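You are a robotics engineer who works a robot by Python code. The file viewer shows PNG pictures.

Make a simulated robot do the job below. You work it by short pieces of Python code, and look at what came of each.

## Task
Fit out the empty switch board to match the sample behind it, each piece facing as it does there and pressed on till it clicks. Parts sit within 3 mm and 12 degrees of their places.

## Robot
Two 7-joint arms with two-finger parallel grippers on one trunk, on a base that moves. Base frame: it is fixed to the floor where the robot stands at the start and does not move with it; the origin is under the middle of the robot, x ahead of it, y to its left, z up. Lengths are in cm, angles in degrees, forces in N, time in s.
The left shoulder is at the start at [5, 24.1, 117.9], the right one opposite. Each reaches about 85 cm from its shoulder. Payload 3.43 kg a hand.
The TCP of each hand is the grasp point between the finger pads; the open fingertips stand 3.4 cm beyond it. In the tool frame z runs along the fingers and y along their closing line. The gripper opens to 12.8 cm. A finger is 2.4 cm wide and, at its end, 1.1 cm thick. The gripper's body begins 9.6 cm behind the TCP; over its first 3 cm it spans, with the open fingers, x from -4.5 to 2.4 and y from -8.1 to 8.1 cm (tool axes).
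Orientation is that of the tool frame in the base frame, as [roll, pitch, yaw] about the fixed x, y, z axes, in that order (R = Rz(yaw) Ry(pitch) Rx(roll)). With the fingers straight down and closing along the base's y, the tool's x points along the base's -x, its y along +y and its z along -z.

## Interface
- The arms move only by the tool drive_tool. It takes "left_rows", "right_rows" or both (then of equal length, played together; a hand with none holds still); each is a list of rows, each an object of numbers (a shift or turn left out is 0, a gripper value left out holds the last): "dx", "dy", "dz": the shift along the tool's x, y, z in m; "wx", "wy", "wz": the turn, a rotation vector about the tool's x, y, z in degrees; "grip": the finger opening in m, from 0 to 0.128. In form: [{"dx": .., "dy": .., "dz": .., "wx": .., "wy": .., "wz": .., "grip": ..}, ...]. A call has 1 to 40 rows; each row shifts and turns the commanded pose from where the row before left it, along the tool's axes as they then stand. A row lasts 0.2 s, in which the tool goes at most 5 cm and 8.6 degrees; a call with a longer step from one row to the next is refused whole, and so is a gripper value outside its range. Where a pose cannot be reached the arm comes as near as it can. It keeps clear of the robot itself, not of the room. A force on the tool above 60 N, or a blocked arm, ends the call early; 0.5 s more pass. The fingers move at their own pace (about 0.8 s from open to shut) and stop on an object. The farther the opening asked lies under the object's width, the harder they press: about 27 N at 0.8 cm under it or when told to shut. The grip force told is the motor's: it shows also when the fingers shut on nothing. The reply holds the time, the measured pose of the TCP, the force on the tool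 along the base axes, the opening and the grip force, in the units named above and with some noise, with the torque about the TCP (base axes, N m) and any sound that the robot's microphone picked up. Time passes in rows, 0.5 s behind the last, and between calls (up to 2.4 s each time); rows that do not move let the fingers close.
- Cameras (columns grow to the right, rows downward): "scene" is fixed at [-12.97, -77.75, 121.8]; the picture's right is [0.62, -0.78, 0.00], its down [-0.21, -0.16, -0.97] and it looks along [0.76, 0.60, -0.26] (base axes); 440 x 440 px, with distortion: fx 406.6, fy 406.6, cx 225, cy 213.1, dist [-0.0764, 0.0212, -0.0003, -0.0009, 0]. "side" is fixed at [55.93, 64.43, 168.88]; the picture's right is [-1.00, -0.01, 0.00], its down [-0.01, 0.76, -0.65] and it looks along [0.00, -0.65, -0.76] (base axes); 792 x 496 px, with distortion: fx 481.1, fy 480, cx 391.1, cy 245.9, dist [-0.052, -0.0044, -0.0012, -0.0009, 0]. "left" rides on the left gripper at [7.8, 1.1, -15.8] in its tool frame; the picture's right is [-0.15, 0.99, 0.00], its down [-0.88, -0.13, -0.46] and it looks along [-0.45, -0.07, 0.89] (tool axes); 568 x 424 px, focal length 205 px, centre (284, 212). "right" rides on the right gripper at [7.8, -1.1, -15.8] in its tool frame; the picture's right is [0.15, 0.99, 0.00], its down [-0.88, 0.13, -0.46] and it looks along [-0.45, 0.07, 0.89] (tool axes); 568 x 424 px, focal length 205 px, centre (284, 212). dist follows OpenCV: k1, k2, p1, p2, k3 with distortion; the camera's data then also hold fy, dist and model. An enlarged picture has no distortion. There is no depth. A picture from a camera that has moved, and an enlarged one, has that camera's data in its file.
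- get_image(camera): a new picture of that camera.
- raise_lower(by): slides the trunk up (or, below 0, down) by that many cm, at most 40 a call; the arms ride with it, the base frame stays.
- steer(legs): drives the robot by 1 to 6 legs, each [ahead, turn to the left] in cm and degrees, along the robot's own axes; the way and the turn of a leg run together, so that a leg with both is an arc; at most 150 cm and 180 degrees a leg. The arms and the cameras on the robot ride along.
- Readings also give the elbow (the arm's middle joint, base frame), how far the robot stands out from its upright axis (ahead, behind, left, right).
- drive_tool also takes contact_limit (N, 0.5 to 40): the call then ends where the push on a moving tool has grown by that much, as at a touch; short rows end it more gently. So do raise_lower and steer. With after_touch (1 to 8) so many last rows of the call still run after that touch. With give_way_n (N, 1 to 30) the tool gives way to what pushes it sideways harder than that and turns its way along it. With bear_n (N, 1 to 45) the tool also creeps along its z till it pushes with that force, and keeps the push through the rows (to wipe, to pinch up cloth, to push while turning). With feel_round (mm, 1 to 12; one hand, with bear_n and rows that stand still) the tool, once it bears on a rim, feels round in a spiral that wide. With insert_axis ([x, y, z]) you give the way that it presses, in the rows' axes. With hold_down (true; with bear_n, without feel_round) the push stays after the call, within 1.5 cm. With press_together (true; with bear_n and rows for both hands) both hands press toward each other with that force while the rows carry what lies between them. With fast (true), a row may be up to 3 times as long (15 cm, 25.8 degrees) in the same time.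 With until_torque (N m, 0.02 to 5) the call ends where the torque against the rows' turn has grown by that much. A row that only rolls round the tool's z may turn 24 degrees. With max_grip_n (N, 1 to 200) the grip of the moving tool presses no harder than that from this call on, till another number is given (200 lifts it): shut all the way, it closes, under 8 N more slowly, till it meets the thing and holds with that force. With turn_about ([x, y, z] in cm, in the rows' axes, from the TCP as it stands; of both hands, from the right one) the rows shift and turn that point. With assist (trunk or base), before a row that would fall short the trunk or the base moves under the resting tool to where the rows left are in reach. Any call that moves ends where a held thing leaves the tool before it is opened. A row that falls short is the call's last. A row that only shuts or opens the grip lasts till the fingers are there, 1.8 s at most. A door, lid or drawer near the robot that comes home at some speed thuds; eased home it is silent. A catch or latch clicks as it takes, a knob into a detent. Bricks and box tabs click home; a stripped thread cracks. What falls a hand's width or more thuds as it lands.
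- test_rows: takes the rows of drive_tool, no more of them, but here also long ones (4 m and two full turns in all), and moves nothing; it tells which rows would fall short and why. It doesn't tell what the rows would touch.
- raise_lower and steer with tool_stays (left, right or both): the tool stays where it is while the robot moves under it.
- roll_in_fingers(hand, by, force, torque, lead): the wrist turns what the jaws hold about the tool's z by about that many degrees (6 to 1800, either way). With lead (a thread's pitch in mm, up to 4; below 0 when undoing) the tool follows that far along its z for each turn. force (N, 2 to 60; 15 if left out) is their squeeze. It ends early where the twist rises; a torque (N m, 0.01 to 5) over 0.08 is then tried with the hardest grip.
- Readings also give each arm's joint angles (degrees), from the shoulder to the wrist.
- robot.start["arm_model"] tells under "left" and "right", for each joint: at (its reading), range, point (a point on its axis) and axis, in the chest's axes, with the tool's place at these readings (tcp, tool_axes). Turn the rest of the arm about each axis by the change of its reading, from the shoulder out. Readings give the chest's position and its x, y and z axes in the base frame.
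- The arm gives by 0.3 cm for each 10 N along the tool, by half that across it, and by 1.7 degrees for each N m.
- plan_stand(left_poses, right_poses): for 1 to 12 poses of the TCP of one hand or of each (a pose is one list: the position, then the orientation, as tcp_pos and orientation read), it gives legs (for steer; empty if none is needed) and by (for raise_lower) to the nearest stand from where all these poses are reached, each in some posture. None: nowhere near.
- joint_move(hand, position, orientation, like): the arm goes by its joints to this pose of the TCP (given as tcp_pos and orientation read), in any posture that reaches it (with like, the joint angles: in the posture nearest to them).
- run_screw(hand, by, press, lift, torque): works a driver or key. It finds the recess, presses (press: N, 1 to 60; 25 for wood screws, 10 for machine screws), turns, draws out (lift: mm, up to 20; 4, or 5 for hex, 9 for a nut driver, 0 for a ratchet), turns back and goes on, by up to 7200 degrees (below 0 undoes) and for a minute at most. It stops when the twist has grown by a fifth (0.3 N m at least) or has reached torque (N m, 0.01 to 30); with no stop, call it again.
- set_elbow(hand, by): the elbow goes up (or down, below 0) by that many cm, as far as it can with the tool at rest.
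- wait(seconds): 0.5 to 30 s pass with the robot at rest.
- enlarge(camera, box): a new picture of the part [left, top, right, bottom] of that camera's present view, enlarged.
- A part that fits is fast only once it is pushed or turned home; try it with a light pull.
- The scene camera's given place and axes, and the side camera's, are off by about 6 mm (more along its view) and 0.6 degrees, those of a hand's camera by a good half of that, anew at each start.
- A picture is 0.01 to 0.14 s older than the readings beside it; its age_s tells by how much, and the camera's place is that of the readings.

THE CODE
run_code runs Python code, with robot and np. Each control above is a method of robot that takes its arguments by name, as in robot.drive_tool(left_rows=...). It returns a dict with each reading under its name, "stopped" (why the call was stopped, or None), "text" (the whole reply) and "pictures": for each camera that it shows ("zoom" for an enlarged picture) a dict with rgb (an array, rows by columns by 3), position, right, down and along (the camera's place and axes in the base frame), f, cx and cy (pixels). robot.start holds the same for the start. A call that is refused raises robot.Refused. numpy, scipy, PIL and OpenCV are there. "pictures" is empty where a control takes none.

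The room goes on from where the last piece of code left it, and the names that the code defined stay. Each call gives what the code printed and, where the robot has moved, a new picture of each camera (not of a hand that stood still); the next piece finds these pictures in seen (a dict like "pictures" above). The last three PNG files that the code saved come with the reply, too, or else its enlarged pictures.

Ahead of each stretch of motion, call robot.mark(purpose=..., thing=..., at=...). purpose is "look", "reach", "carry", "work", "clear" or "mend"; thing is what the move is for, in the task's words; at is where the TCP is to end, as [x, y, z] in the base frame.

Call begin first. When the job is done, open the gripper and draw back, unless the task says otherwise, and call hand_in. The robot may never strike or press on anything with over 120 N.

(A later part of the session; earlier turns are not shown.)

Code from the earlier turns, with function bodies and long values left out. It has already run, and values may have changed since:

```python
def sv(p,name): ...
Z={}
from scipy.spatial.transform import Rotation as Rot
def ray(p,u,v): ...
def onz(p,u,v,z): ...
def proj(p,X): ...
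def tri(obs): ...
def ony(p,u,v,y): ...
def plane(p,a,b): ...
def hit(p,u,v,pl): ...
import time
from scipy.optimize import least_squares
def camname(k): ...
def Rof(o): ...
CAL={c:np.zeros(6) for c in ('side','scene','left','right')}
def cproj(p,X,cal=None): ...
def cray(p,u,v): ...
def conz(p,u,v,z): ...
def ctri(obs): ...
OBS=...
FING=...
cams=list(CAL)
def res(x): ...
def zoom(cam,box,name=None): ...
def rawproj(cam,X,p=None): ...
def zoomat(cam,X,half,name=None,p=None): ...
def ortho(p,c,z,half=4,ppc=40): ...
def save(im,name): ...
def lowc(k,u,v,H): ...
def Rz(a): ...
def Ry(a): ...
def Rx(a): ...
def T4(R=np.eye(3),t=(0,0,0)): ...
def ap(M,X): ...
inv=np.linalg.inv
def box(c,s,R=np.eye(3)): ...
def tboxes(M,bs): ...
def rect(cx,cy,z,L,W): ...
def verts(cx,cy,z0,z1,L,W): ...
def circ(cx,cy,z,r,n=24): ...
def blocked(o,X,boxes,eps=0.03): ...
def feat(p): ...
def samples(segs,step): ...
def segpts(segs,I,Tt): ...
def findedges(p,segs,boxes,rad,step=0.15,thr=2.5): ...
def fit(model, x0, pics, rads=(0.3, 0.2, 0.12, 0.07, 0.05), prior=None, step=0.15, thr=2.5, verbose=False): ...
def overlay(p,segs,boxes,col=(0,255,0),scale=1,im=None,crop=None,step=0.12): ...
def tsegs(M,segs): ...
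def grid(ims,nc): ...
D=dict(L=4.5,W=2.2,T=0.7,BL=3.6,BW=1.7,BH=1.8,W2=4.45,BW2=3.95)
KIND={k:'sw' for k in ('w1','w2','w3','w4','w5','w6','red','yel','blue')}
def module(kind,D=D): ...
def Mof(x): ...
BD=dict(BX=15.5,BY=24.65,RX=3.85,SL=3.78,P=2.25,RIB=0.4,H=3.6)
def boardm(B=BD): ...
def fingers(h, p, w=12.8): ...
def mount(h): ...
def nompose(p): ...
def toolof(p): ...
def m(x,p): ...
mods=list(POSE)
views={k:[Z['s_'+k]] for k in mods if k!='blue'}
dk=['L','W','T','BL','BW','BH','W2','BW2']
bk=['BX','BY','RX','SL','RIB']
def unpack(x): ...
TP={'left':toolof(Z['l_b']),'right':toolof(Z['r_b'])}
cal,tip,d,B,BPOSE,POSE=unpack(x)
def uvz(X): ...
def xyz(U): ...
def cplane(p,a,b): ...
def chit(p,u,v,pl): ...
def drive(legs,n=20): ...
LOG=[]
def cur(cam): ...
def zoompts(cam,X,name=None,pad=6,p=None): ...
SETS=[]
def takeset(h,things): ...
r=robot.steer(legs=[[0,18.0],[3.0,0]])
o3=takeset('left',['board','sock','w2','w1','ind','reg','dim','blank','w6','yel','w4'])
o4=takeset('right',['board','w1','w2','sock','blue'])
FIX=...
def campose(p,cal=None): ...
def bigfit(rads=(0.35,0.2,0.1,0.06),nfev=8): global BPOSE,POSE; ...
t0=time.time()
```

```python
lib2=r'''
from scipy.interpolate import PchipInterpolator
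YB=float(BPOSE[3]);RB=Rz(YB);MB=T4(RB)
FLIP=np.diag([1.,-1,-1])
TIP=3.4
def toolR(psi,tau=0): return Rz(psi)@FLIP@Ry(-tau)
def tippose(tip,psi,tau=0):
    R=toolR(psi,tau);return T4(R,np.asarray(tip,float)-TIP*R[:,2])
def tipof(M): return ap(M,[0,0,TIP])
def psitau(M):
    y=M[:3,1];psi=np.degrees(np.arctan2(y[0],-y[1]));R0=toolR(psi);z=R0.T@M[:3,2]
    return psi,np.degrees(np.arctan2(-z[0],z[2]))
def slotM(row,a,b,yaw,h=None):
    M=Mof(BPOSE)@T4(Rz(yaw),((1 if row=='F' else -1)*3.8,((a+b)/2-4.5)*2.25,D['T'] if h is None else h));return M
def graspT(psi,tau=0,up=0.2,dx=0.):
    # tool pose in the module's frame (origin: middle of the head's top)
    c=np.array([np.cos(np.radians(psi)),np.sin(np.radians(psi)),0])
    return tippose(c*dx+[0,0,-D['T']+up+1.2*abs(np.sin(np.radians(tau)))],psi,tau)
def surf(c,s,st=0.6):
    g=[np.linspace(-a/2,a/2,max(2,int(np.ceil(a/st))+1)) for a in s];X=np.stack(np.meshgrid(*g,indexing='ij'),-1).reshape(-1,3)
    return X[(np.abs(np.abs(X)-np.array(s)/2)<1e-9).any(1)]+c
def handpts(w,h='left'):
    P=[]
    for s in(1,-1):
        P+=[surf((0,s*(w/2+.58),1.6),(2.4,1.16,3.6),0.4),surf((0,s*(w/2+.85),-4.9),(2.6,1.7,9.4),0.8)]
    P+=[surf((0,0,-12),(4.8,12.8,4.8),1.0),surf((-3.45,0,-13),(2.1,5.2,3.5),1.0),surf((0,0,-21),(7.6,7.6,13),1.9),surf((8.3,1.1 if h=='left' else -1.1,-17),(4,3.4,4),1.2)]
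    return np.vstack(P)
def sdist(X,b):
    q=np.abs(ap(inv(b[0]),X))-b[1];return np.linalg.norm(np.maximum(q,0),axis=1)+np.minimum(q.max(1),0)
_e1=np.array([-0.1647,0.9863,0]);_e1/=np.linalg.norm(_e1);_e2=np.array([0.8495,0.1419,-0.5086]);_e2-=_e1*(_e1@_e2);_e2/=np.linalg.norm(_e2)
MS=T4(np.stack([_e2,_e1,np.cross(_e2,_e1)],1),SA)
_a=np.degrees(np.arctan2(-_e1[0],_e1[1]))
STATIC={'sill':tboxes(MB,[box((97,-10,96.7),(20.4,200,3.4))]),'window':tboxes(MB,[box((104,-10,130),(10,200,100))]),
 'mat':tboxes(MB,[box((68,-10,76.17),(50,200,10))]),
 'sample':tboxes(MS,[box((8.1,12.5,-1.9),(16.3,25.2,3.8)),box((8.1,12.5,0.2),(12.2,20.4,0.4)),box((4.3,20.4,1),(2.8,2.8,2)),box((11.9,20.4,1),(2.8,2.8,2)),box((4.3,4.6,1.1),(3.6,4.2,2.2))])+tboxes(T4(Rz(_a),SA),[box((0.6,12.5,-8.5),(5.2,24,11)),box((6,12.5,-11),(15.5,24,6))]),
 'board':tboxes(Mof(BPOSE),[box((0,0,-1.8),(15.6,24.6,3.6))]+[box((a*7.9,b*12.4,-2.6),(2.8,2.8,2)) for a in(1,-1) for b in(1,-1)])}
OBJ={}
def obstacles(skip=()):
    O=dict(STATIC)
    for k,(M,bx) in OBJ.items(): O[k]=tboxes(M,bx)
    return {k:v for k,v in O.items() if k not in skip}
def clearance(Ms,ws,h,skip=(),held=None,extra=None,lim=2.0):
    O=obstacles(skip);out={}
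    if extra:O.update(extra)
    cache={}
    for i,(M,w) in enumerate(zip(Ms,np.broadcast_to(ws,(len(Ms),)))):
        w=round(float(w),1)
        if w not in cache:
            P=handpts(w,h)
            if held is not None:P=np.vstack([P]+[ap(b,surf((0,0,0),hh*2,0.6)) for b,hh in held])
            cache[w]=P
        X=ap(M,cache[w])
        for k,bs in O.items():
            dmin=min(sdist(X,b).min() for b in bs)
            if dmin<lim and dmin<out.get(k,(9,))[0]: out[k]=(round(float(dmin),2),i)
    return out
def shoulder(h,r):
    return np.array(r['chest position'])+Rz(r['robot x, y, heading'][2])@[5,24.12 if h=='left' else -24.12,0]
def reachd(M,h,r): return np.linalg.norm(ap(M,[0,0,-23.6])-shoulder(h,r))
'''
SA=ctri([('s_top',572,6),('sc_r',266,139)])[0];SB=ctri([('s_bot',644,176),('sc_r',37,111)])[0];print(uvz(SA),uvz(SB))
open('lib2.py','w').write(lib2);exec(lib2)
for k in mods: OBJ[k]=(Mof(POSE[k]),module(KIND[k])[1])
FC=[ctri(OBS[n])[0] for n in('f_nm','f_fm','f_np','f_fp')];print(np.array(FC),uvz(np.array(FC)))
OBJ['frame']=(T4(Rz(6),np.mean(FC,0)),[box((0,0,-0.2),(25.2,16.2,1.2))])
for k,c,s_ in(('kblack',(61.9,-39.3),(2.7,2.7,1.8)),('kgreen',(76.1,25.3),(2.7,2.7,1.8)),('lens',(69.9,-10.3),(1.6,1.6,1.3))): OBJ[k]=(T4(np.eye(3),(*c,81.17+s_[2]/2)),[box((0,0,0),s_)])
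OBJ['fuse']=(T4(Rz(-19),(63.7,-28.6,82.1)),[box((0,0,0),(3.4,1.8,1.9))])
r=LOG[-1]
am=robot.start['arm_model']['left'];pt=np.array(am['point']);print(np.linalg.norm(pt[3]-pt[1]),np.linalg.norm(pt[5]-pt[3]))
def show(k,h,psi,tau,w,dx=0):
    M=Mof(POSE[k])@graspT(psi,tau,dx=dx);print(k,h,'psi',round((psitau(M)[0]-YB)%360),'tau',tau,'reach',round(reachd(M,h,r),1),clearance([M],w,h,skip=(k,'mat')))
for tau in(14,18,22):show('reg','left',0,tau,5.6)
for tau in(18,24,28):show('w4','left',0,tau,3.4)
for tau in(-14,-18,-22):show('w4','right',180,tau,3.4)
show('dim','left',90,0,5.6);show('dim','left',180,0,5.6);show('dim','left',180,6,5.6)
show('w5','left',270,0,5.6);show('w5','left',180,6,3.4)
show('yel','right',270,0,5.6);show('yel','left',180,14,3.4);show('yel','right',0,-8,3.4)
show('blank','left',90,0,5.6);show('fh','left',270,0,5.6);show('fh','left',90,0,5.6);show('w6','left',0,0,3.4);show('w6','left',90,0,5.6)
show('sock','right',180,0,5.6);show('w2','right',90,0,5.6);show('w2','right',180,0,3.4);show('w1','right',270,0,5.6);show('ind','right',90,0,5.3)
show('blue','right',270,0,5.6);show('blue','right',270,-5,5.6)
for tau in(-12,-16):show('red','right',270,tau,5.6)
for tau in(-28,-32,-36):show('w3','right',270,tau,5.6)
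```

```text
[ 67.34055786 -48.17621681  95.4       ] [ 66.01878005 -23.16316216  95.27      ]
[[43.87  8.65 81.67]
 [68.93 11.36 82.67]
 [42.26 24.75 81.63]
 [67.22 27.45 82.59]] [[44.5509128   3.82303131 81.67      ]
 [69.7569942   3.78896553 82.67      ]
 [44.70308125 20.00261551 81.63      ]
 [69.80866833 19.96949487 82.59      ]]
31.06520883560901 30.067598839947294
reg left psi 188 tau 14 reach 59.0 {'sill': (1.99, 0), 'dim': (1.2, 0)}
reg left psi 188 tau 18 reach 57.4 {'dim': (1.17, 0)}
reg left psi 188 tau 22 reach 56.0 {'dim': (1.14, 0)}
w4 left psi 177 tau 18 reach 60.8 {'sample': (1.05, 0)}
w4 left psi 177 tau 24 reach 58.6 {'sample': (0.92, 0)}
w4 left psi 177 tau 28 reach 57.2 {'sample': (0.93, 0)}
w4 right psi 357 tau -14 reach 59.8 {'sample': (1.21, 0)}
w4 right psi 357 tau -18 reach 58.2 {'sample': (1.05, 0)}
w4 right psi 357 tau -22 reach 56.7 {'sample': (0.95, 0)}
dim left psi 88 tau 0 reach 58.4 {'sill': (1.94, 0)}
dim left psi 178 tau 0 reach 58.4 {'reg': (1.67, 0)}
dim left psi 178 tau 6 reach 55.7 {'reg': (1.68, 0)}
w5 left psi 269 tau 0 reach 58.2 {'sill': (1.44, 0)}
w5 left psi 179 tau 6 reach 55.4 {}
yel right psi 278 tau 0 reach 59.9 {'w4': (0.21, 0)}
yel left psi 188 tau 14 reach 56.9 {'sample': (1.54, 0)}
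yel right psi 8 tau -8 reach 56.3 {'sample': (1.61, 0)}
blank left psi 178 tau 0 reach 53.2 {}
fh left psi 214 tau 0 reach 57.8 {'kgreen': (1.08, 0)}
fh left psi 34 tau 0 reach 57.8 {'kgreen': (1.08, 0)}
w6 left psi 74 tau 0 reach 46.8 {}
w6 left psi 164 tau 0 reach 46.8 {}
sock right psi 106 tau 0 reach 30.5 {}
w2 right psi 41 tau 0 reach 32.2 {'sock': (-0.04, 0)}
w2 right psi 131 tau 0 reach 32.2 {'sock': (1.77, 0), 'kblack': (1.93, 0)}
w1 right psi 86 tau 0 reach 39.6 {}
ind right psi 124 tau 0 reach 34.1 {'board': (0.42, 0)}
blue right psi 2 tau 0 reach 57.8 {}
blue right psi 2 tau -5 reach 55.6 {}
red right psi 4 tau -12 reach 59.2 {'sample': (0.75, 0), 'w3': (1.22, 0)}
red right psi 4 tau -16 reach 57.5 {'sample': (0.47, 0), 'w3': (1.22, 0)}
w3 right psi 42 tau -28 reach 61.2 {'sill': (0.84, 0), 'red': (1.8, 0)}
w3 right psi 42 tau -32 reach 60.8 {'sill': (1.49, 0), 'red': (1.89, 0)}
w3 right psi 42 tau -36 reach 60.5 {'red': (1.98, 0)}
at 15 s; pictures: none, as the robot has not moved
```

```python
lib3=r'''
def q_of(M,yawhint=None):
    ro,pi,ya=Rot.from_matrix(M[:3,:3]).as_euler('xyz',degrees=True);ro%=360
    if yawhint is not None: ya=yawhint+(ya-yawhint+180)%360-180
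    return np.r_[tipof(M),ro,pi,ya]
def M_of(q):
    R=Rof(q[3:6]);return T4(R,q[:3]-TIP*R[:,2])
def dstep(A,B):
    d=inv(A)@B;return d[:3,3],Rot.from_matrix(d[:3,:3]).as_rotvec(degrees=True)
def mkpath(Q,vmax=4.0,wmax=8.2,n=None,acc=0.4):
    Q=np.array(Q,float)
    def cost(A,B):
        t,w=dstep(A,B);return max(np.linalg.norm(t)/vmax,np.linalg.norm(w)/wmax)
    L=[max(np.linalg.norm(b[:3]-a[:3])/vmax,np.linalg.norm(b[3:6]-a[3:6])/wmax,1e-3)**0.75 for a,b in zip(Q,Q[1:])]
    s=np.r_[0,np.cumsum(L)];f=PchipInterpolator(s,Q,axis=0) if len(Q)>2 else (lambda t:Q[0]+np.asarray(t)[...,None]/s[-1]*(Q[1]-Q[0]))
    ss=np.linspace(0,s[-1],240);Ms=[M_of(q) for q in f(ss)]
    c=np.r_[0,np.cumsum([cost(a,b)+1e-9 for a,b in zip(Ms,Ms[1:])])];C=c[-1]
    v=np.minimum(1,np.sqrt(2*acc*np.maximum(np.minimum(c,(C-c)*0.6),0))+0.04);tt=np.r_[0,np.cumsum(np.diff(c)/((v[1:]+v[:-1])/2))]
    n=n or max(1,int(np.ceil(tt[-1])))
    return f(np.interp(np.linspace(0,tt[-1],n+1),tt,ss))
def rowsof(Qp):
    rows=[];Ms=[M_of(q) for q in Qp]
    for A,B,q in zip(Ms,Ms[1:],Qp[1:]):
        t,w=dstep(A,B);d=dict(dx=t[0]/100,dy=t[1]/100,dz=t[2]/100,wx=w[0],wy=w[1],wz=w[2])
        if len(q)>6:d['grip']=min(0.128,max(0,q[6]/100))
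        rows.append({k:float(round(v,6)) for k,v in d.items()})
    return rows
def readM(r,h): return T4(Rof(r[h+'_orientation']),r[h+'_tcp_pos'])
def short(r,h):
    s=f"t {r['t']} {h} tip {uvz(tipof(readM(r,h))).round(2)} ori {r[h+'_orientation']} F {r[h+'_contact_force']} T {r[h+'_wrist_torque']} w {r[h+'_grip_width']} gf {r[h+'_grip_force']} j {r[h+'_joint angles']} chest {r['chest position'][2]}"
    ex=[l for l in r['text'].split('\n') if not l.startswith(('t:','left_','right_','trunk travel','robot x','stands out','chest '))]
    print(s,'|',ex)
def run(h,Qp,**kw):
    rows=rowsof(Qp)
    for i in range(0,len(rows),40):
        r=robot.drive_tool(**{h+'_rows':rows[i:i+40]},**kw);LOG.append(r)
        if r['stopped']:break
    if r['stopped']: CUR[h]=q_of(readM(r,h),Qp[-1][5])
    else: CUR[h]=np.array(Qp[-1][:6])
    if len(Qp[-1])>6:GR[h]=Qp[-1][6]
    short(r,h);return r
def wp(q,g=None,d=(0,0,0),back=0,**k):
    q=np.array(q[:6],float);q[:3]+=xyz(d)-back*M_of(q)[:3,2]
    for a,i in(('z',2),('tau',4),('yaw',5)):
        if a in k:q[i]=k[a]
    return q if g is None else np.r_[q,g]
def chk(h,Qp,skip=(),held=None,w=None,**k):
    Qd=np.array([a+(b-a)*t for a,b in zip(Qp,Qp[1:]) for t in(0,.5)]+[Qp[-1]]);Ms=[M_of(q) for q in Qd]
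    c=clearance(Ms,Qd[:,6] if w is None else w,h,skip,held,**k)
    print(len(Qp)-1,'rows; clearance',{k:(a,i/2) for k,(a,i) in c.items()},'reach',round(max(reachd(M,h,LOG[-1]) for M in Ms),1));return c
def test(h,*paths):
    Qp=np.vstack([p[:,:6] for p in paths]);n=len(Qp);keep=np.unique(np.round(np.linspace(0,n-1,min(n,41))).astype(int))
    r=robot.test_rows(**{h+'_rows':rowsof(Qp[keep])});print('TEST:',r['text']);return r
def rot(M0,M1,hint):
    return q_of(M1,hint)
'''
open('lib3.py','w').write(lib3);exec(lib3)
CUR={};GR={'left':12.8,'right':12.8}
for h,L in(('left',o3),('right',o4)):
    p=L[0][1];M=toolof(p);M[:3,3]+=p['dn'][:3];CUR[h]=q_of(M,186);print(h,CUR[h].round(2))
G=graspT(0,16,dx=-0.2);qg=q_of(Mof(POSE['reg'])@G,186)
P1=mkpath([wp(CUR['left'],12.8),wp(qg,5.8,back=9,d=(-1.5,0,0)),wp(qg,5.8,back=1.8)])
chk('left',P1,skip=())
qs=q_of(slotM('F',0,2,0)@G,0)
held=tboxes(inv(G),module('reg')[1])
mid=(qg+qs)/2
P2=mkpath([wp(qg),wp(qg,back=4),wp(qg,d=(-8,0,8),yaw=qg[5]-15),wp(qs,d=(-1,5,7),yaw=qs[5]+25,tau=12),wp(qs,d=(0,0,4)),wp(qs,d=(0,0,2.2))])
chk('left',P2,skip=('reg',),held=held,w=4.4)
test('left',P1,P2,qs[None])
```

```text
left [ 5.4620e+01 -8.2900e+00  1.1309e+02  1.7991e+02 -1.0000e-02  1.8613e+02]
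right [ 4.9420e+01 -4.2830e+01  1.1162e+02  1.8003e+02 -1.0000e-02  1.8613e+02]
14 rows; clearance {'reg': (1.37, 14.0), 'dim': (1.59, 14.0)} reach 57.7
28 rows; clearance {'mat': (0.01, 0.0), 'dim': (1.66, 0.0), 'board': (0.39, 28.0)} reach 58.4
TEST: every row is in reach
at 15 s; pictures: scene, side
```

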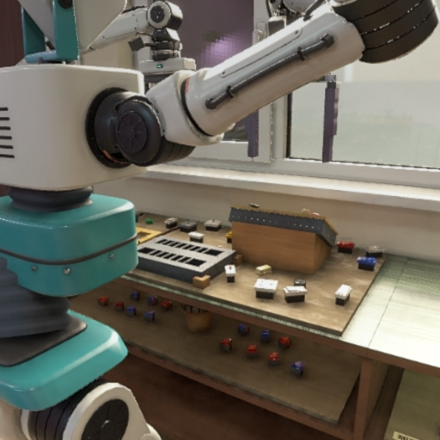

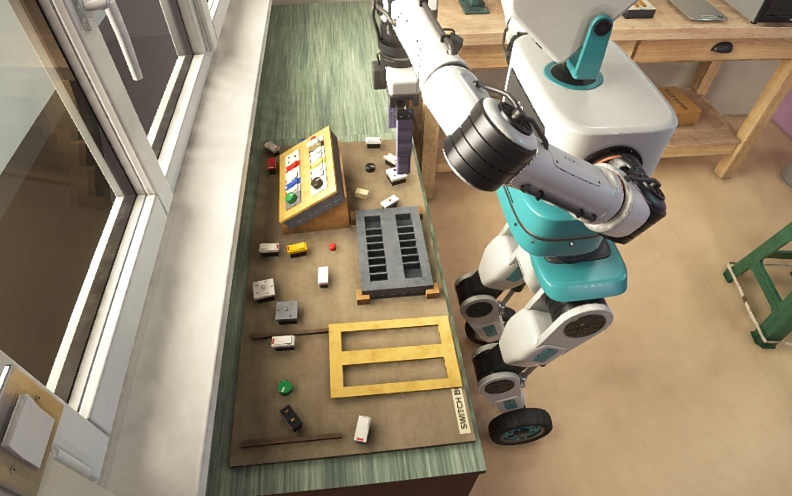

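```python
def tcp(q): return [round(float(a),1) for a in M_of(q)[:3,3]]
robot.mark(purpose='reach',thing='fan regulator module',at=tcp(qg))
r=run('left',P1)
print(uvz(P1[-1][:3]).round(2),P1[-1][3:])
p=cur('left');sg,bx=module('reg')
z=zoompts('left',np.vstack([tsegs(Mof(POSE['reg']),sg).reshape(-1,3),ap(toolof(p),[[a,b,3.4] for a in(-1.2,1.2) for b in(-4,4)])]),p=p,pad=3)
save(overlay(z,tsegs(Mof(POSE['reg']),sg),tboxes(Mof(POSE['reg']),bx),scale=1.6,im=None),'a.png')
```

```text
t 18.5 left tip [83.36 -6.28 85.08] ori [179.9, 15.9, -165.4] F [0.3, -1.4, 0.8] T [0.01, 0.0, 0.01] w 5.86 gf 0.1 j [89.9, 3.9, -107.9, 45.0, 89.9, -67.2, 52.3] chest 117.99 | ["left joints allow a turn about the tool's z of: [220.0, -120.0]", 'stops so far: 3']
[83.36 -6.29 85.25] [180.         16.        194.7485682   5.8      ]
at 19 s; pictures: scene, left, side, a.png
```

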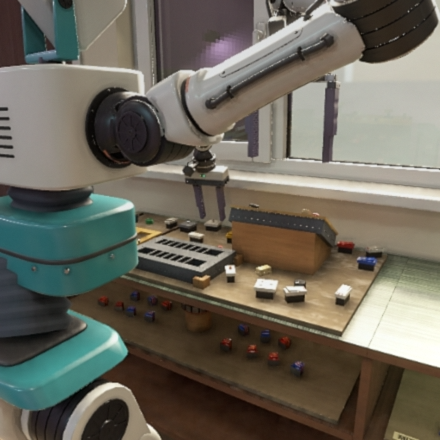

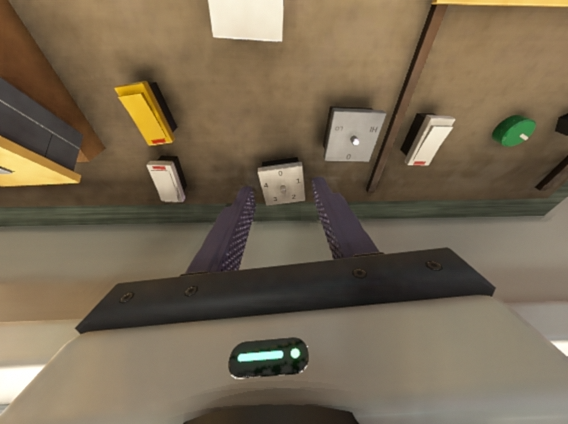

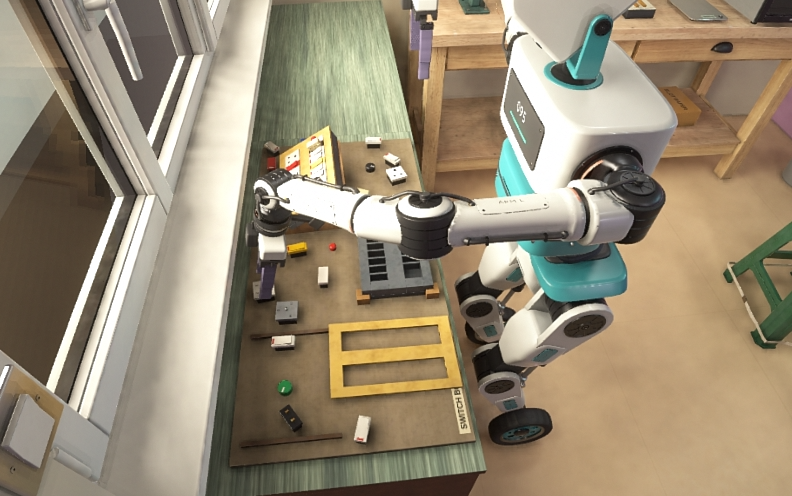

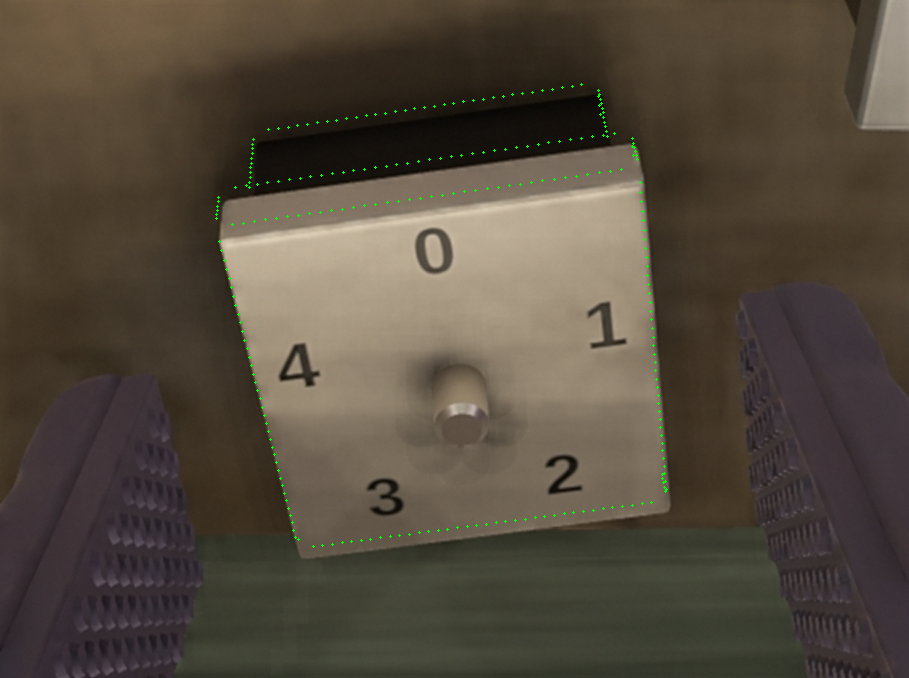

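```python
lib4=r'''
def fingers(h,p,w=12.8):
    M=toolof(p); return tboxes(M,[box((0,s*(w/2+0.6),-3.5),(2.6,1.4,14.0)) for s in(1,-1)]+[box((0,s*(w/2+0.9),-5),(2.7,2.0,9.6)) for s in(1,-1)]+[box((-1,0,-11.1),(6.9,13.2,3.2))])
def segs_of(k):
    if k=='board': return tsegs(Mof(BPOSE),boardm()[0])
    return tsegs(OBJ[k][0],SEG[k] if k in SEG else module(KIND[k])[0])
def allboxes(skip=()):
    b=tboxes(Mof(BPOSE),boardm()[1])+STATIC['sample']
    for k,(M,bx) in OBJ.items():
        if k not in skip and k!='frame':b=b+tboxes(M,bx)
    return b
def locate(h,things,w=None,occl=(),skip=(),pics=None,show=None,rads=(0.3,0.18,0.1,0.06,0.05),p=None):
    # the error of the hand's pose reading, from things whose places are known
    p=p or cur(h);w=GR[h] if w is None else w
    pics=pics or [(k,zoompts(h,segs_of(k),p=p,pad=5)) for k in things]
    bx=allboxes(skip)+fingers(h,p,w)+list(occl);c=toolof(p)[:3,3];x=np.zeros(6)
    def Mx(y): R=Rot.from_rotvec(np.radians(y[3:])).as_matrix();return T4(R,c-R@c+y[:3])
    def setd(y):
        for k,z in pics: z['dn']=np.r_[ap(Mx(y),z['position'])-z['position'],y[3:]]
    S=[segs_of(k) for k,z in pics]
    for rad in rads:
        setd(x);E=[]
        for (k,z),sg in zip(pics,S):
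            e=findedges(z,sg,bx,rad if k!='board' else min(rad,0.22),0.2 if k!='board' else 0.3)
            if e is not None and len(e['I']):E.append((z,segpts(sg,e['I'],e['T'])[0],e))
        def f(y):
            setd(y);return np.concatenate([((cproj(z,X)-e['q'])*e['n']).sum(1)*e['w'] for z,X,e in E]+[y/np.array([.1,.1,.1,.02,.02,.02])])
        s=least_squares(f,x,loss='cauchy',f_scale=max(0.7,rad*12));x=s.x
    setd(x);n=len(s.fun)-6
    print('locate',x.round(2),'n',n,'med',np.median(np.abs(s.fun[:n])).round(2),'inl',np.mean(np.abs(s.fun[:n])<1.5).round(2))
    if show: save(grid([overlay(z,sg,bx,scale=2,crop=330) for (k,z),sg in zip(pics,S)],3),show)
    return Mx(x)@toolof(p),pics
SEG={}
'''
open('lib4.py','w').write(lib4);exec(lib4)
Ma,pics=locate('left',['reg','dim','yel','w4','w5'],show='a.png')
print('actual',uvz(tipof(Ma)).round(2),q_of(Ma,190)[3:].round(2))
SETS.append(('left',pics))
Mt=toolof(z)
for sx,sy in((1,-1),(-1,-1),(1,1),(-1,1)): print((cproj(z,ap(Mt,[sx*1.18,sy*(5.83/2+0.07),3.4]))*1.6).round(0))
Z['l_f3']=z
sv(zoomat('side',[83.5,3,85],25),'b.png')
```

```text
locate [-0.05 -0.04 -0.15  0.03 -0.01  0.05] n 759 med 0.38 inl 0.96
actual [83.34 -6.28 85.16] [179.82  15.97 194.66]
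[156. 372.]
[202. 578.]
[738. 295.]
[755. 507.]
at 19 s; pictures: a.png, b.png
```

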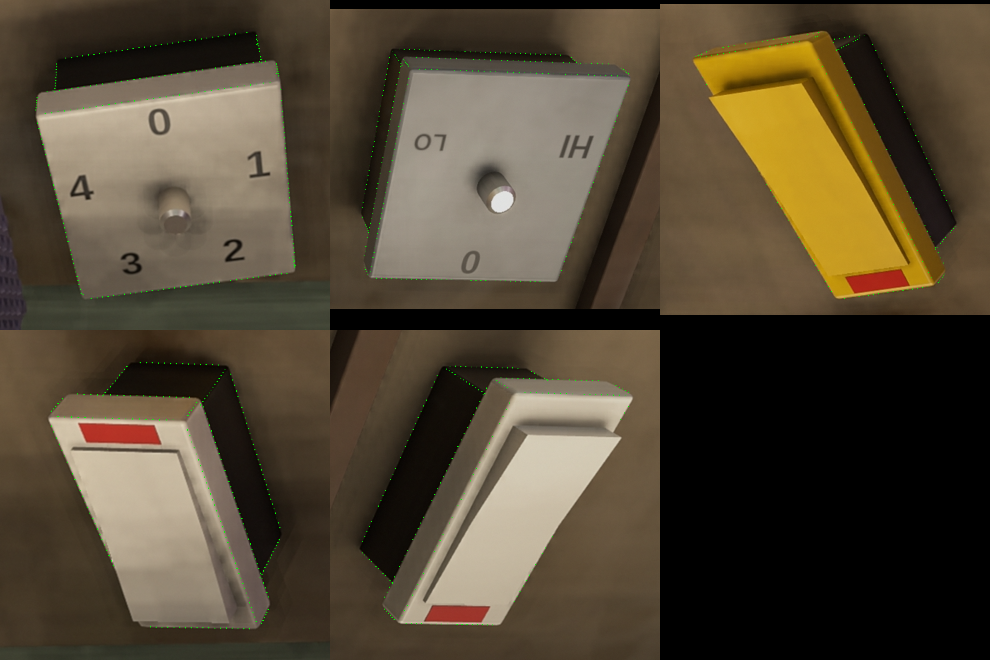

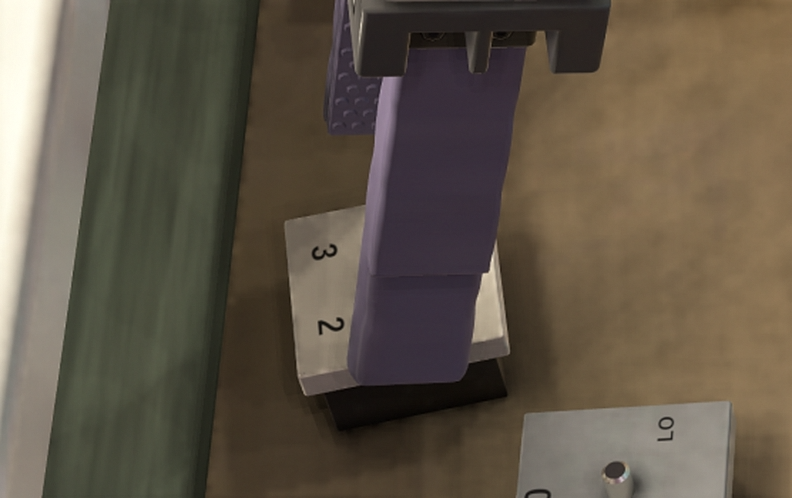

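```python
CUR['left']=q_of(Ma,CUR['left'][5])
qg=q_of(Mof(POSE['reg'])@graspT(0,16,up=0.15,dx=-0.25),190)
P=mkpath([wp(CUR['left'],5.8),wp(qg,5.6)],vmax=1.2)
P=np.vstack([P,P[-1:],wp(qg,3.5)])
r=run('left',P)
lib5=r'''
def inhand(h,k,G0,w,z=None,p=None,prior=(0.3,0.1,0.15,1.5,3,1.5),rads=(0.25,0.15,0.1,0.06,0.05),name=None):
    # G0: the tool in the part's frame as planned; gives it as seen
    p=p or cur(h);Mt=toolof(p);sg,bx=(SEG[k],OBJ[k][1]) if k in SEG else module(KIND[k]);P0=inv(G0)
    z=z or zoompts(h,tsegs(Mt@P0,sg),p=p,pad=5);z.pop('dn',None);fb=fingers(h,z,w);Mt=toolof(z);c=P0[:3,3]
    def Mx(y): R=Rot.from_rotvec(np.radians(y[3:])).as_matrix();return T4(R,c-R@c+y[:3])@P0
    m=lambda y,_:(tsegs(Mt@Mx(y),sg),tboxes(Mt@Mx(y),bx)+fb)
    x,info=fit(m,np.zeros(6),[z],rads=rads,prior=prior,step=0.1);print('in hand',x.round(2),info)
    im=overlay(z,*m(x,0),scale=2,crop=500)
    if name:save(im,name)
    return inv(Mx(x)),im
'''
open('lib5.py','w').write(lib5);exec(lib5)
G=graspT(0,16,up=0.15,dx=-0.25)
Gm,im=inhand('left','reg',G,r['left_grip_width'],name='a.png')
sv(zoomat('side',[83.5,3,85],25),'b.png')
```

```text
t 20.2 left tip [83.86 -6.3  83.5 ] ori [-179.6, 16.0, -165.3] F [0.3, -0.1, 1.0] T [-0.02, -0.04, 0.0] w 4.33 gf 23.3 j [87.6, 2.6, -107.5, 41.4, 89.5, -65.7, 50.3] chest 117.99 | ["left joints allow a turn about the tool's z of: [220.0, -120.0]", 'stops so far: 3']
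in hand [ 0.01  0.    0.1  -0.35  0.23  0.07] {'n': 241, 'tot': 242, 'med': 0.16, 'inl': 0.99}
at 20 s; pictures: scene, left, side, a.png, b.png
```

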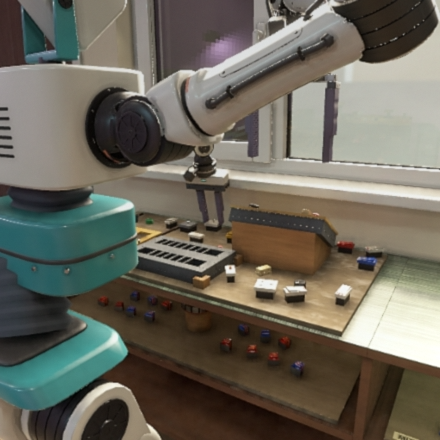

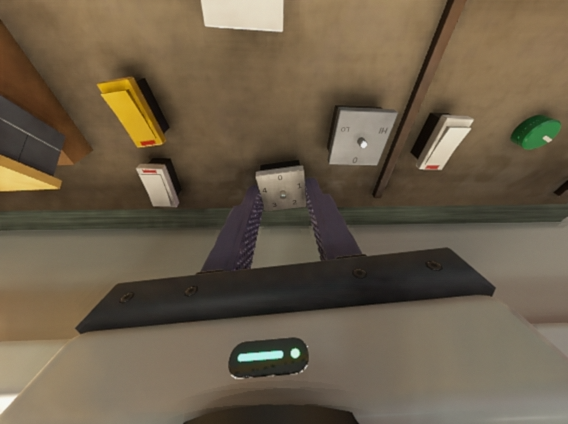

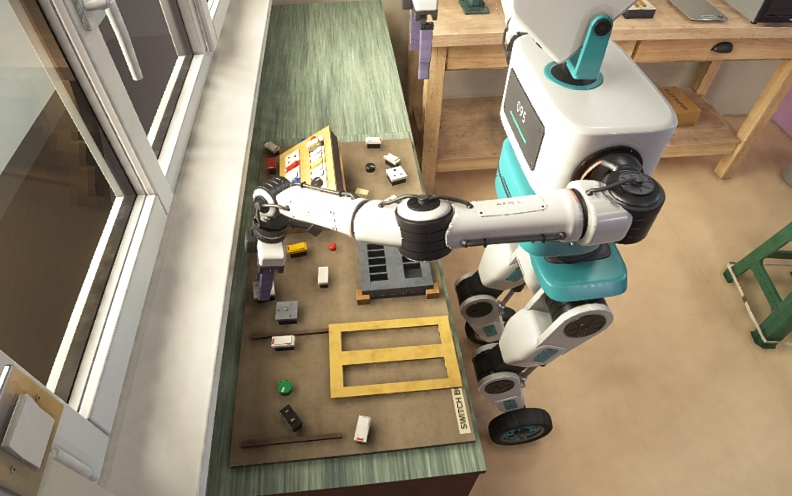

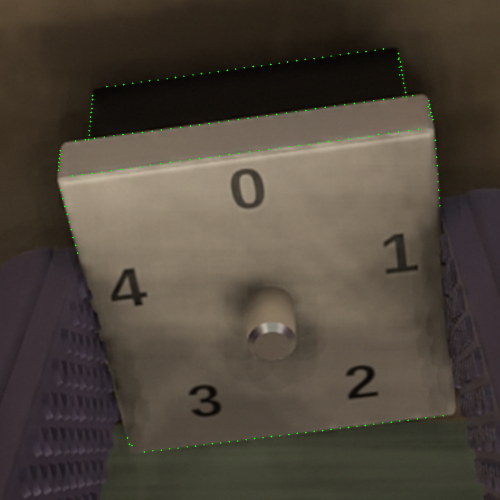

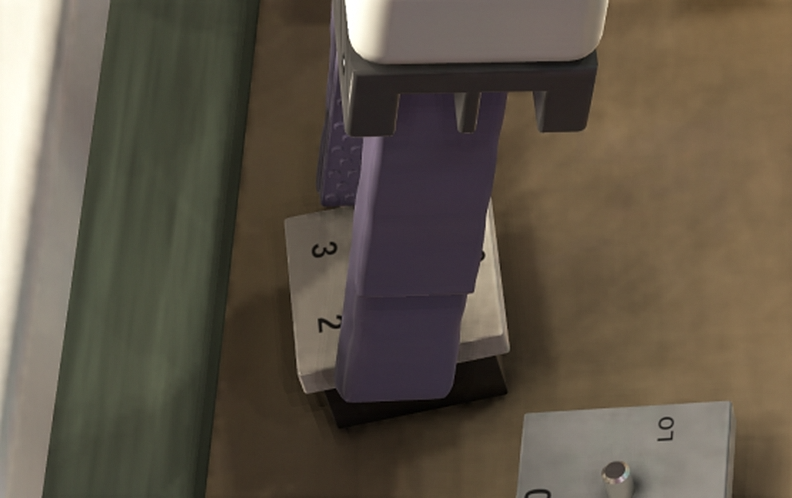

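```python
SLOT={'reg':slotM('F',0,2,0)}
qs=q_of(SLOT['reg']@Gm,0);qg=CUR['left']
held=tboxes(inv(Gm),module('reg')[1])
P2=mkpath([wp(qg),wp(qg,back=4),wp(qg,d=(-8,0,8),yaw=qg[5]-15),wp(qs,d=(-1,5,7),yaw=qs[5]+25,tau=13),wp(qs,d=(0,0,4)),wp(qs,d=(0,0,2.2))])
chk('left',P2,skip=('reg',),held=held,w=4.4)
robot.mark(purpose='carry',thing='fan regulator module',at=tcp(qs))
r=run('left',P2)
Gm2,im=inhand('left','reg',Gm,r['left_grip_width'],name='a.png')
p=cur('left')
Ma,pics=locate('left',['board'],w=4.3,skip=('reg',),occl=tboxes(toolof(p)@inv(Gm2),module('reg')[1]))
def err(Ma,G,S):
    E=inv(S)@Ma@inv(G);b=ap(E,[0,0,-D['T']-D['BH']])+[0,0,D['T']]
    print('part against slot: body bottom',b.round(2),'rpy',Rot.from_matrix(E[:3,:3]).as_euler('xyz',degrees=True).round(2));return b
err(Ma,Gm2,SLOT['reg'])
zb=pics[0][1];save(overlay(zb,segs_of('board'),allboxes(('reg',))+fingers(0,zb,4.3),scale=1.8),'b.png')
```

```text
28 rows; clearance {'mat': (-0.11, 0.0), 'dim': (1.69, 0.0), 'board': (0.39, 28.0)} reach 58.4
t 26.1 left tip [ 58.16 -22.84  87.68] ori [-179.8, 15.8, 6.4] F [-0.4, -0.2, -1.2] T [-0.02, 0.0, 0.0] w 4.33 gf 23.6 j [89.4, -7.5, -97.3, 59.1, 107.6, -90.2, -114.0] chest 117.54 | ["left joints allow a turn about the tool's z of: [50.0, -300.0]", 'stops so far: 3']
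in hand [ 0.02 -0.    0.   -0.11 -0.01 -0.02] {'n': 234, 'tot': 243, 'med': 0.25, 'inl': 0.87}
locate [ 0.01  0.07  0.01 -0.    0.01  0.  ] n 604 med 0.12 inl 1.0
part against slot: body bottom [-0.1  -0.11  0.61] rpy [-0.23 -0.39  0.19]
at 26 s; pictures: scene, left, side, a.png, b.png
```

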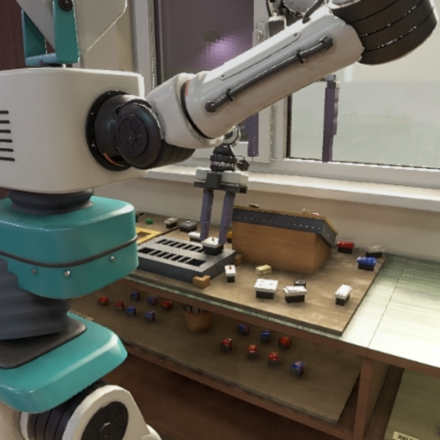

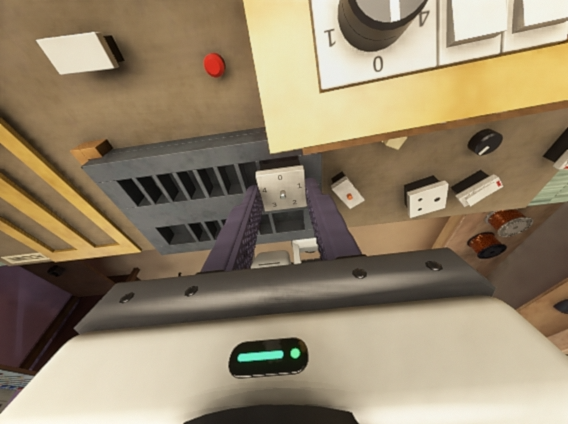

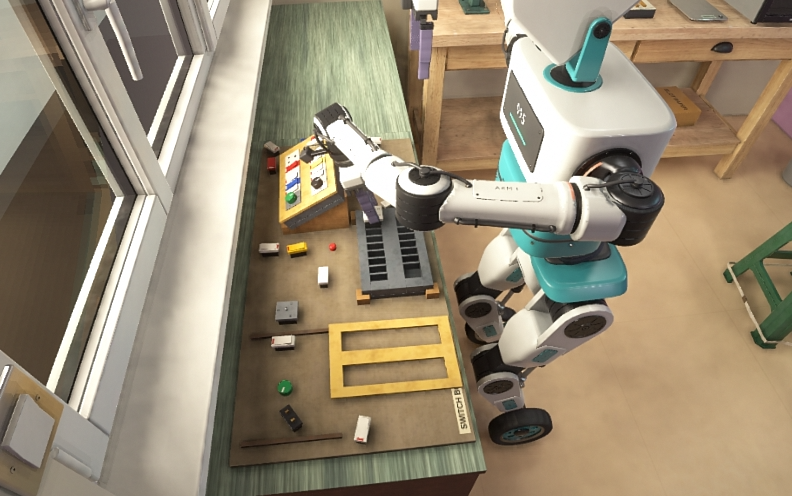

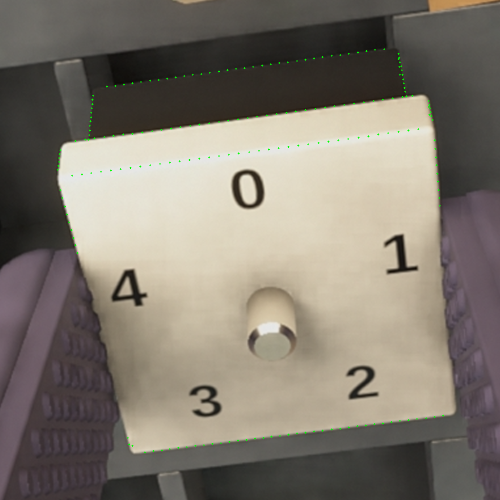

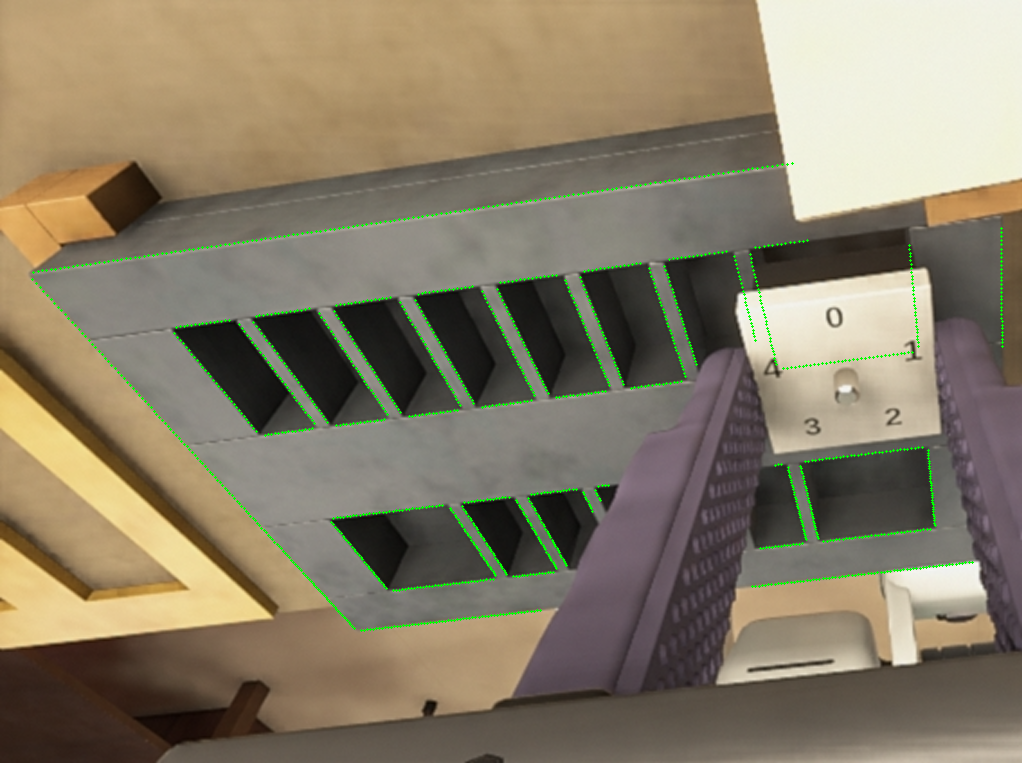

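```python
CUR['left']=q_of(Ma,CUR['left'][5]);Gm=Gm2
qs=q_of(SLOT['reg']@Gm,0)
P=np.array([CUR['left']]+[wp(qs,d=(0,0,z)) for z in(2.2,2.0,1.8,1.55,1.25,0.95,0.65,0.45,0.3,0.2,0.1,0.0,-0.1)])
robot.mark(purpose='carry',thing='fan regulator module',at=tcp(qs))
r=run('left',P,contact_limit=5)
def look(h,k,G,name='a.png',things=('board',)):
    w=LOG[-1][h+'_grip_width'];p=cur(h)
    G2,im=inhand(h,k,G,w,p=p)
    bx=OBJ[k][1]
    Ma,pics=locate(h,list(things),w=w,skip=(k,),occl=tboxes(toolof(p)@inv(G2),bx),p=p)
    if name: save(im,name)
    return Ma,G2
Ma,G2=look('left','reg',Gm);err(Ma,G2,SLOT['reg'])
```

```text
t 27.8 left tip [ 58.15 -22.77  86.86] ori [-179.6, 16.6, 6.0] F [-3.0, -0.9, -0.7] T [-0.04, 0.09, 0.06] w 4.33 gf 22.8 j [88.2, -8.1, -97.3, 57.1, 107.3, -90.6, -115.9] chest 117.54 | ["left joints allow a turn about the tool's z of: [50.0, -300.0]", 'stops so far: 3', "stopped in row 6 (left hand): the force on the tool changed by as much as was asked; the commanded pose now lies on the row's line, as far along as the tool got"]
in hand [-0.02 -0.01  0.07  0.54 -0.66  0.16] {'n': 197, 'tot': 238, 'med': 0.35, 'inl': 0.86}
locate [ 0.07 -0.08  0.05 -0.07  0.09 -0.13] n 579 med 0.13 inl 1.0
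part against slot: body bottom [-0.05  0.03 -0.22] rpy [ 0.31  1.11 -0.6 ]
at 28 s; pictures: scene, left, side, a.png
```

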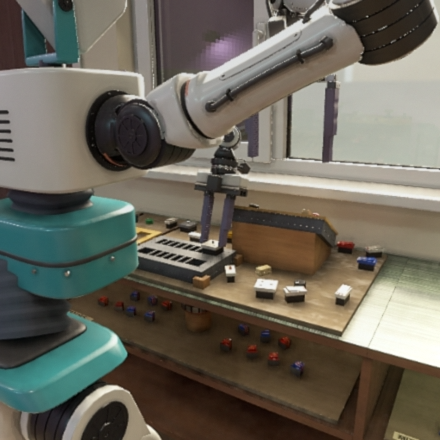

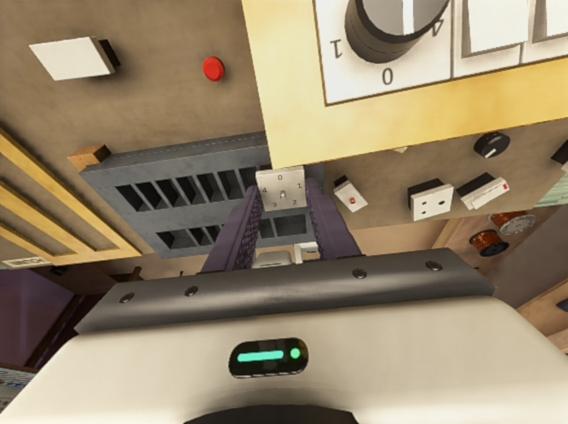

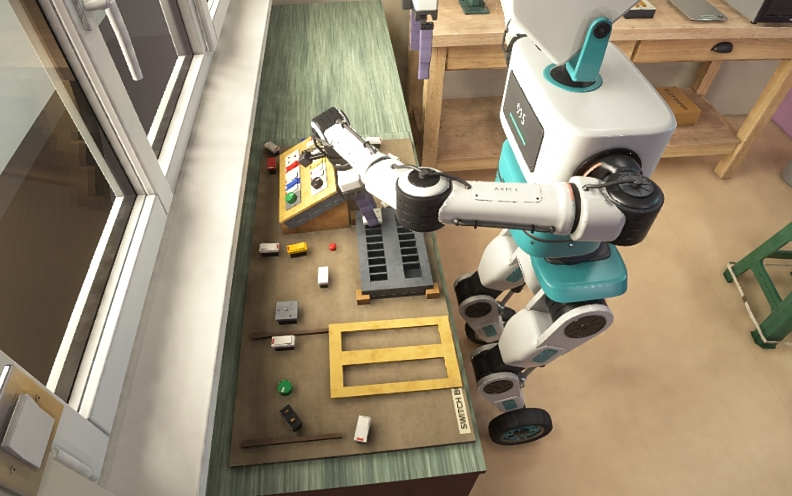

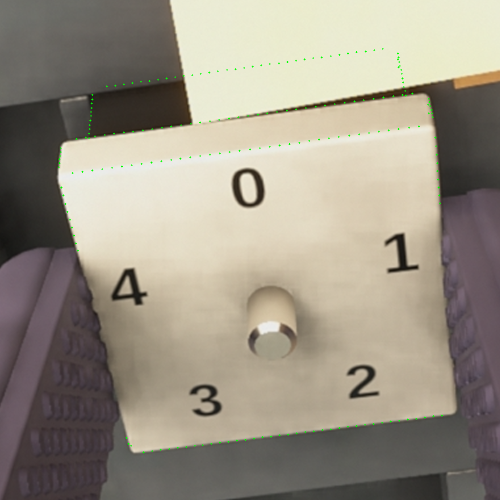

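```python
err(Ma,Gm,SLOT['reg'])
Mp=Ma@inv(Gm)
zs=zoomat('side',Mp[:3,3],41);zc=zoomat('scene',Mp[:3,3],37)
sg,bx=module('reg')
fb=tboxes(Ma,[box((0,s*(4.3/2+0.6),-3.5),(2.6,1.4,14.0)) for s in(1,-1)])
ims=[]
for z in(zs,zc):
    im=overlay(z,tsegs(Mp,sg),tboxes(Mp,bx)+fb+allboxes(('reg',)),scale=2)
    im=overlay(z,segs_of('board'),tboxes(Mp,bx)+fb+allboxes(('reg',)),scale=2,im=im,col=(255,0,255));ims.append(im)
save(ims[0][150:850,400:1200],'a.png');save(ims[1],'b.png')
```

```text
part against slot: body bottom [ 0.02  0.   -0.16] rpy [-0.16  0.44 -0.3 ]
at 28 s; pictures: a.png, b.png
```

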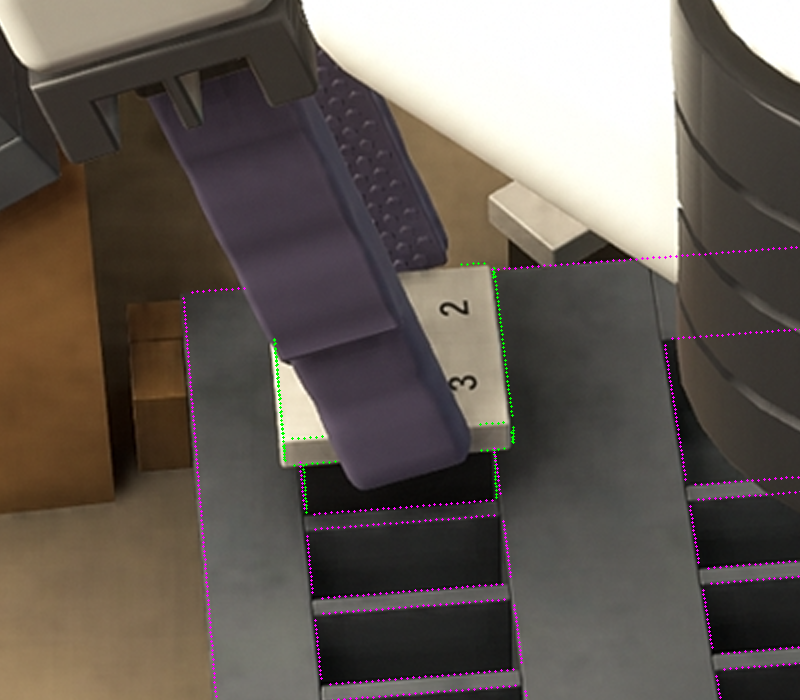

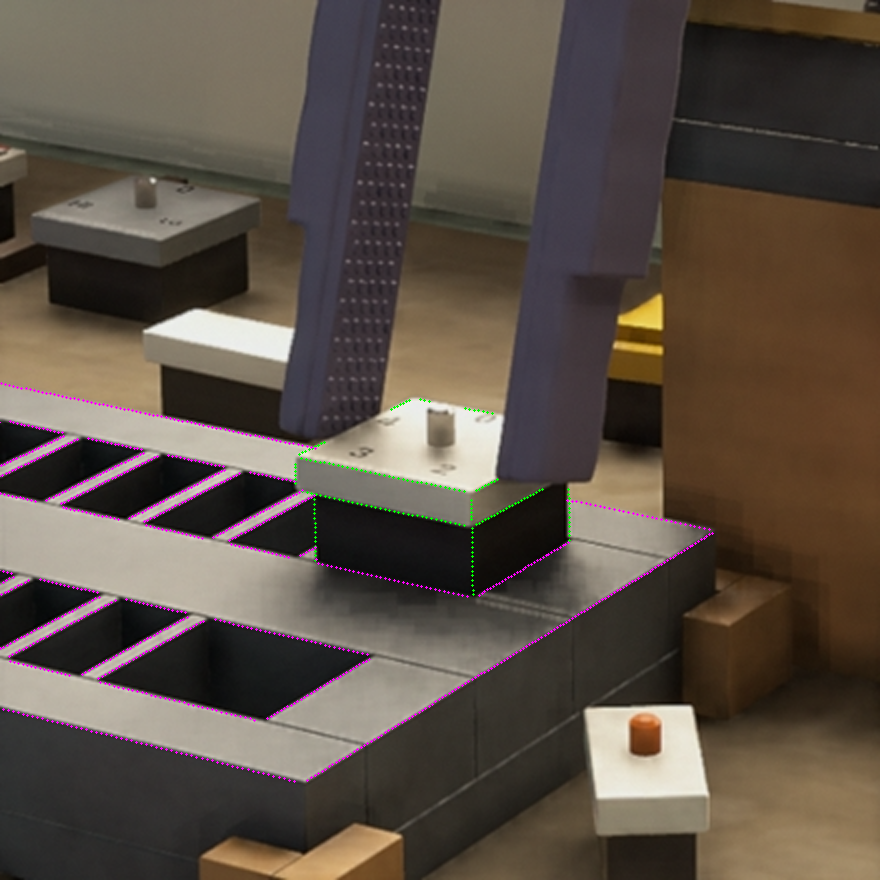

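```python
q0=wp(qs,d=(0,0,1.63))
P=np.array([q0]+[wp(qs,d=(-0.1,0,z)) for z in(1.5,1.25,0.95,0.7,0.5,0.35,0.22,0.1,0.0,-0.1,-0.2)])
robot.mark(purpose='work',thing='fan regulator module',at=tcp(qs))
r=run('left',P,contact_limit=8)
def where(h,k,G,things=('board',)):
    w=LOG[-1][h+'_grip_width'];p=cur(h)
    Ma,pics=locate(h,list(things),w=w,skip=(k,),occl=tboxes(toolof(p)@inv(G),OBJ[k][1]),p=p)
    err(Ma,G,SLOT[k]);return Ma
Ma=where('left','reg',Gm)
sv(zoomat('scene',SLOT['reg'][:3,3],37),'a.png')
```

```text
t 30.5 left tip [ 58.09 -22.69  85.29] ori [-179.7, 16.4, 5.9] F [-0.6, -0.1, 0.5] T [-0.01, -0.08, 0.03] w 4.33 gf 23.0 j [86.6, -8.3, -97.9, 56.8, 105.8, -89.4, -116.0] chest 117.54 | ["left joints allow a turn about the tool's z of: [50.0, -300.0]", 'heard: snap', 'stops so far: 3', "stopped in row 11 (left hand): the force on the tool changed by as much as was asked; the commanded pose now lies on the row's line, as far along as the tool got"]
locate [ 0.08  0.06 -0.02 -0.06  0.12 -0.09] n 567 med 0.15 inl 1.0
part against slot: body bottom [-0.03 -0.03 -1.73] rpy [-0.11  0.18 -0.3 ]
at 31 s; pictures: scene, left, side, a.png
```

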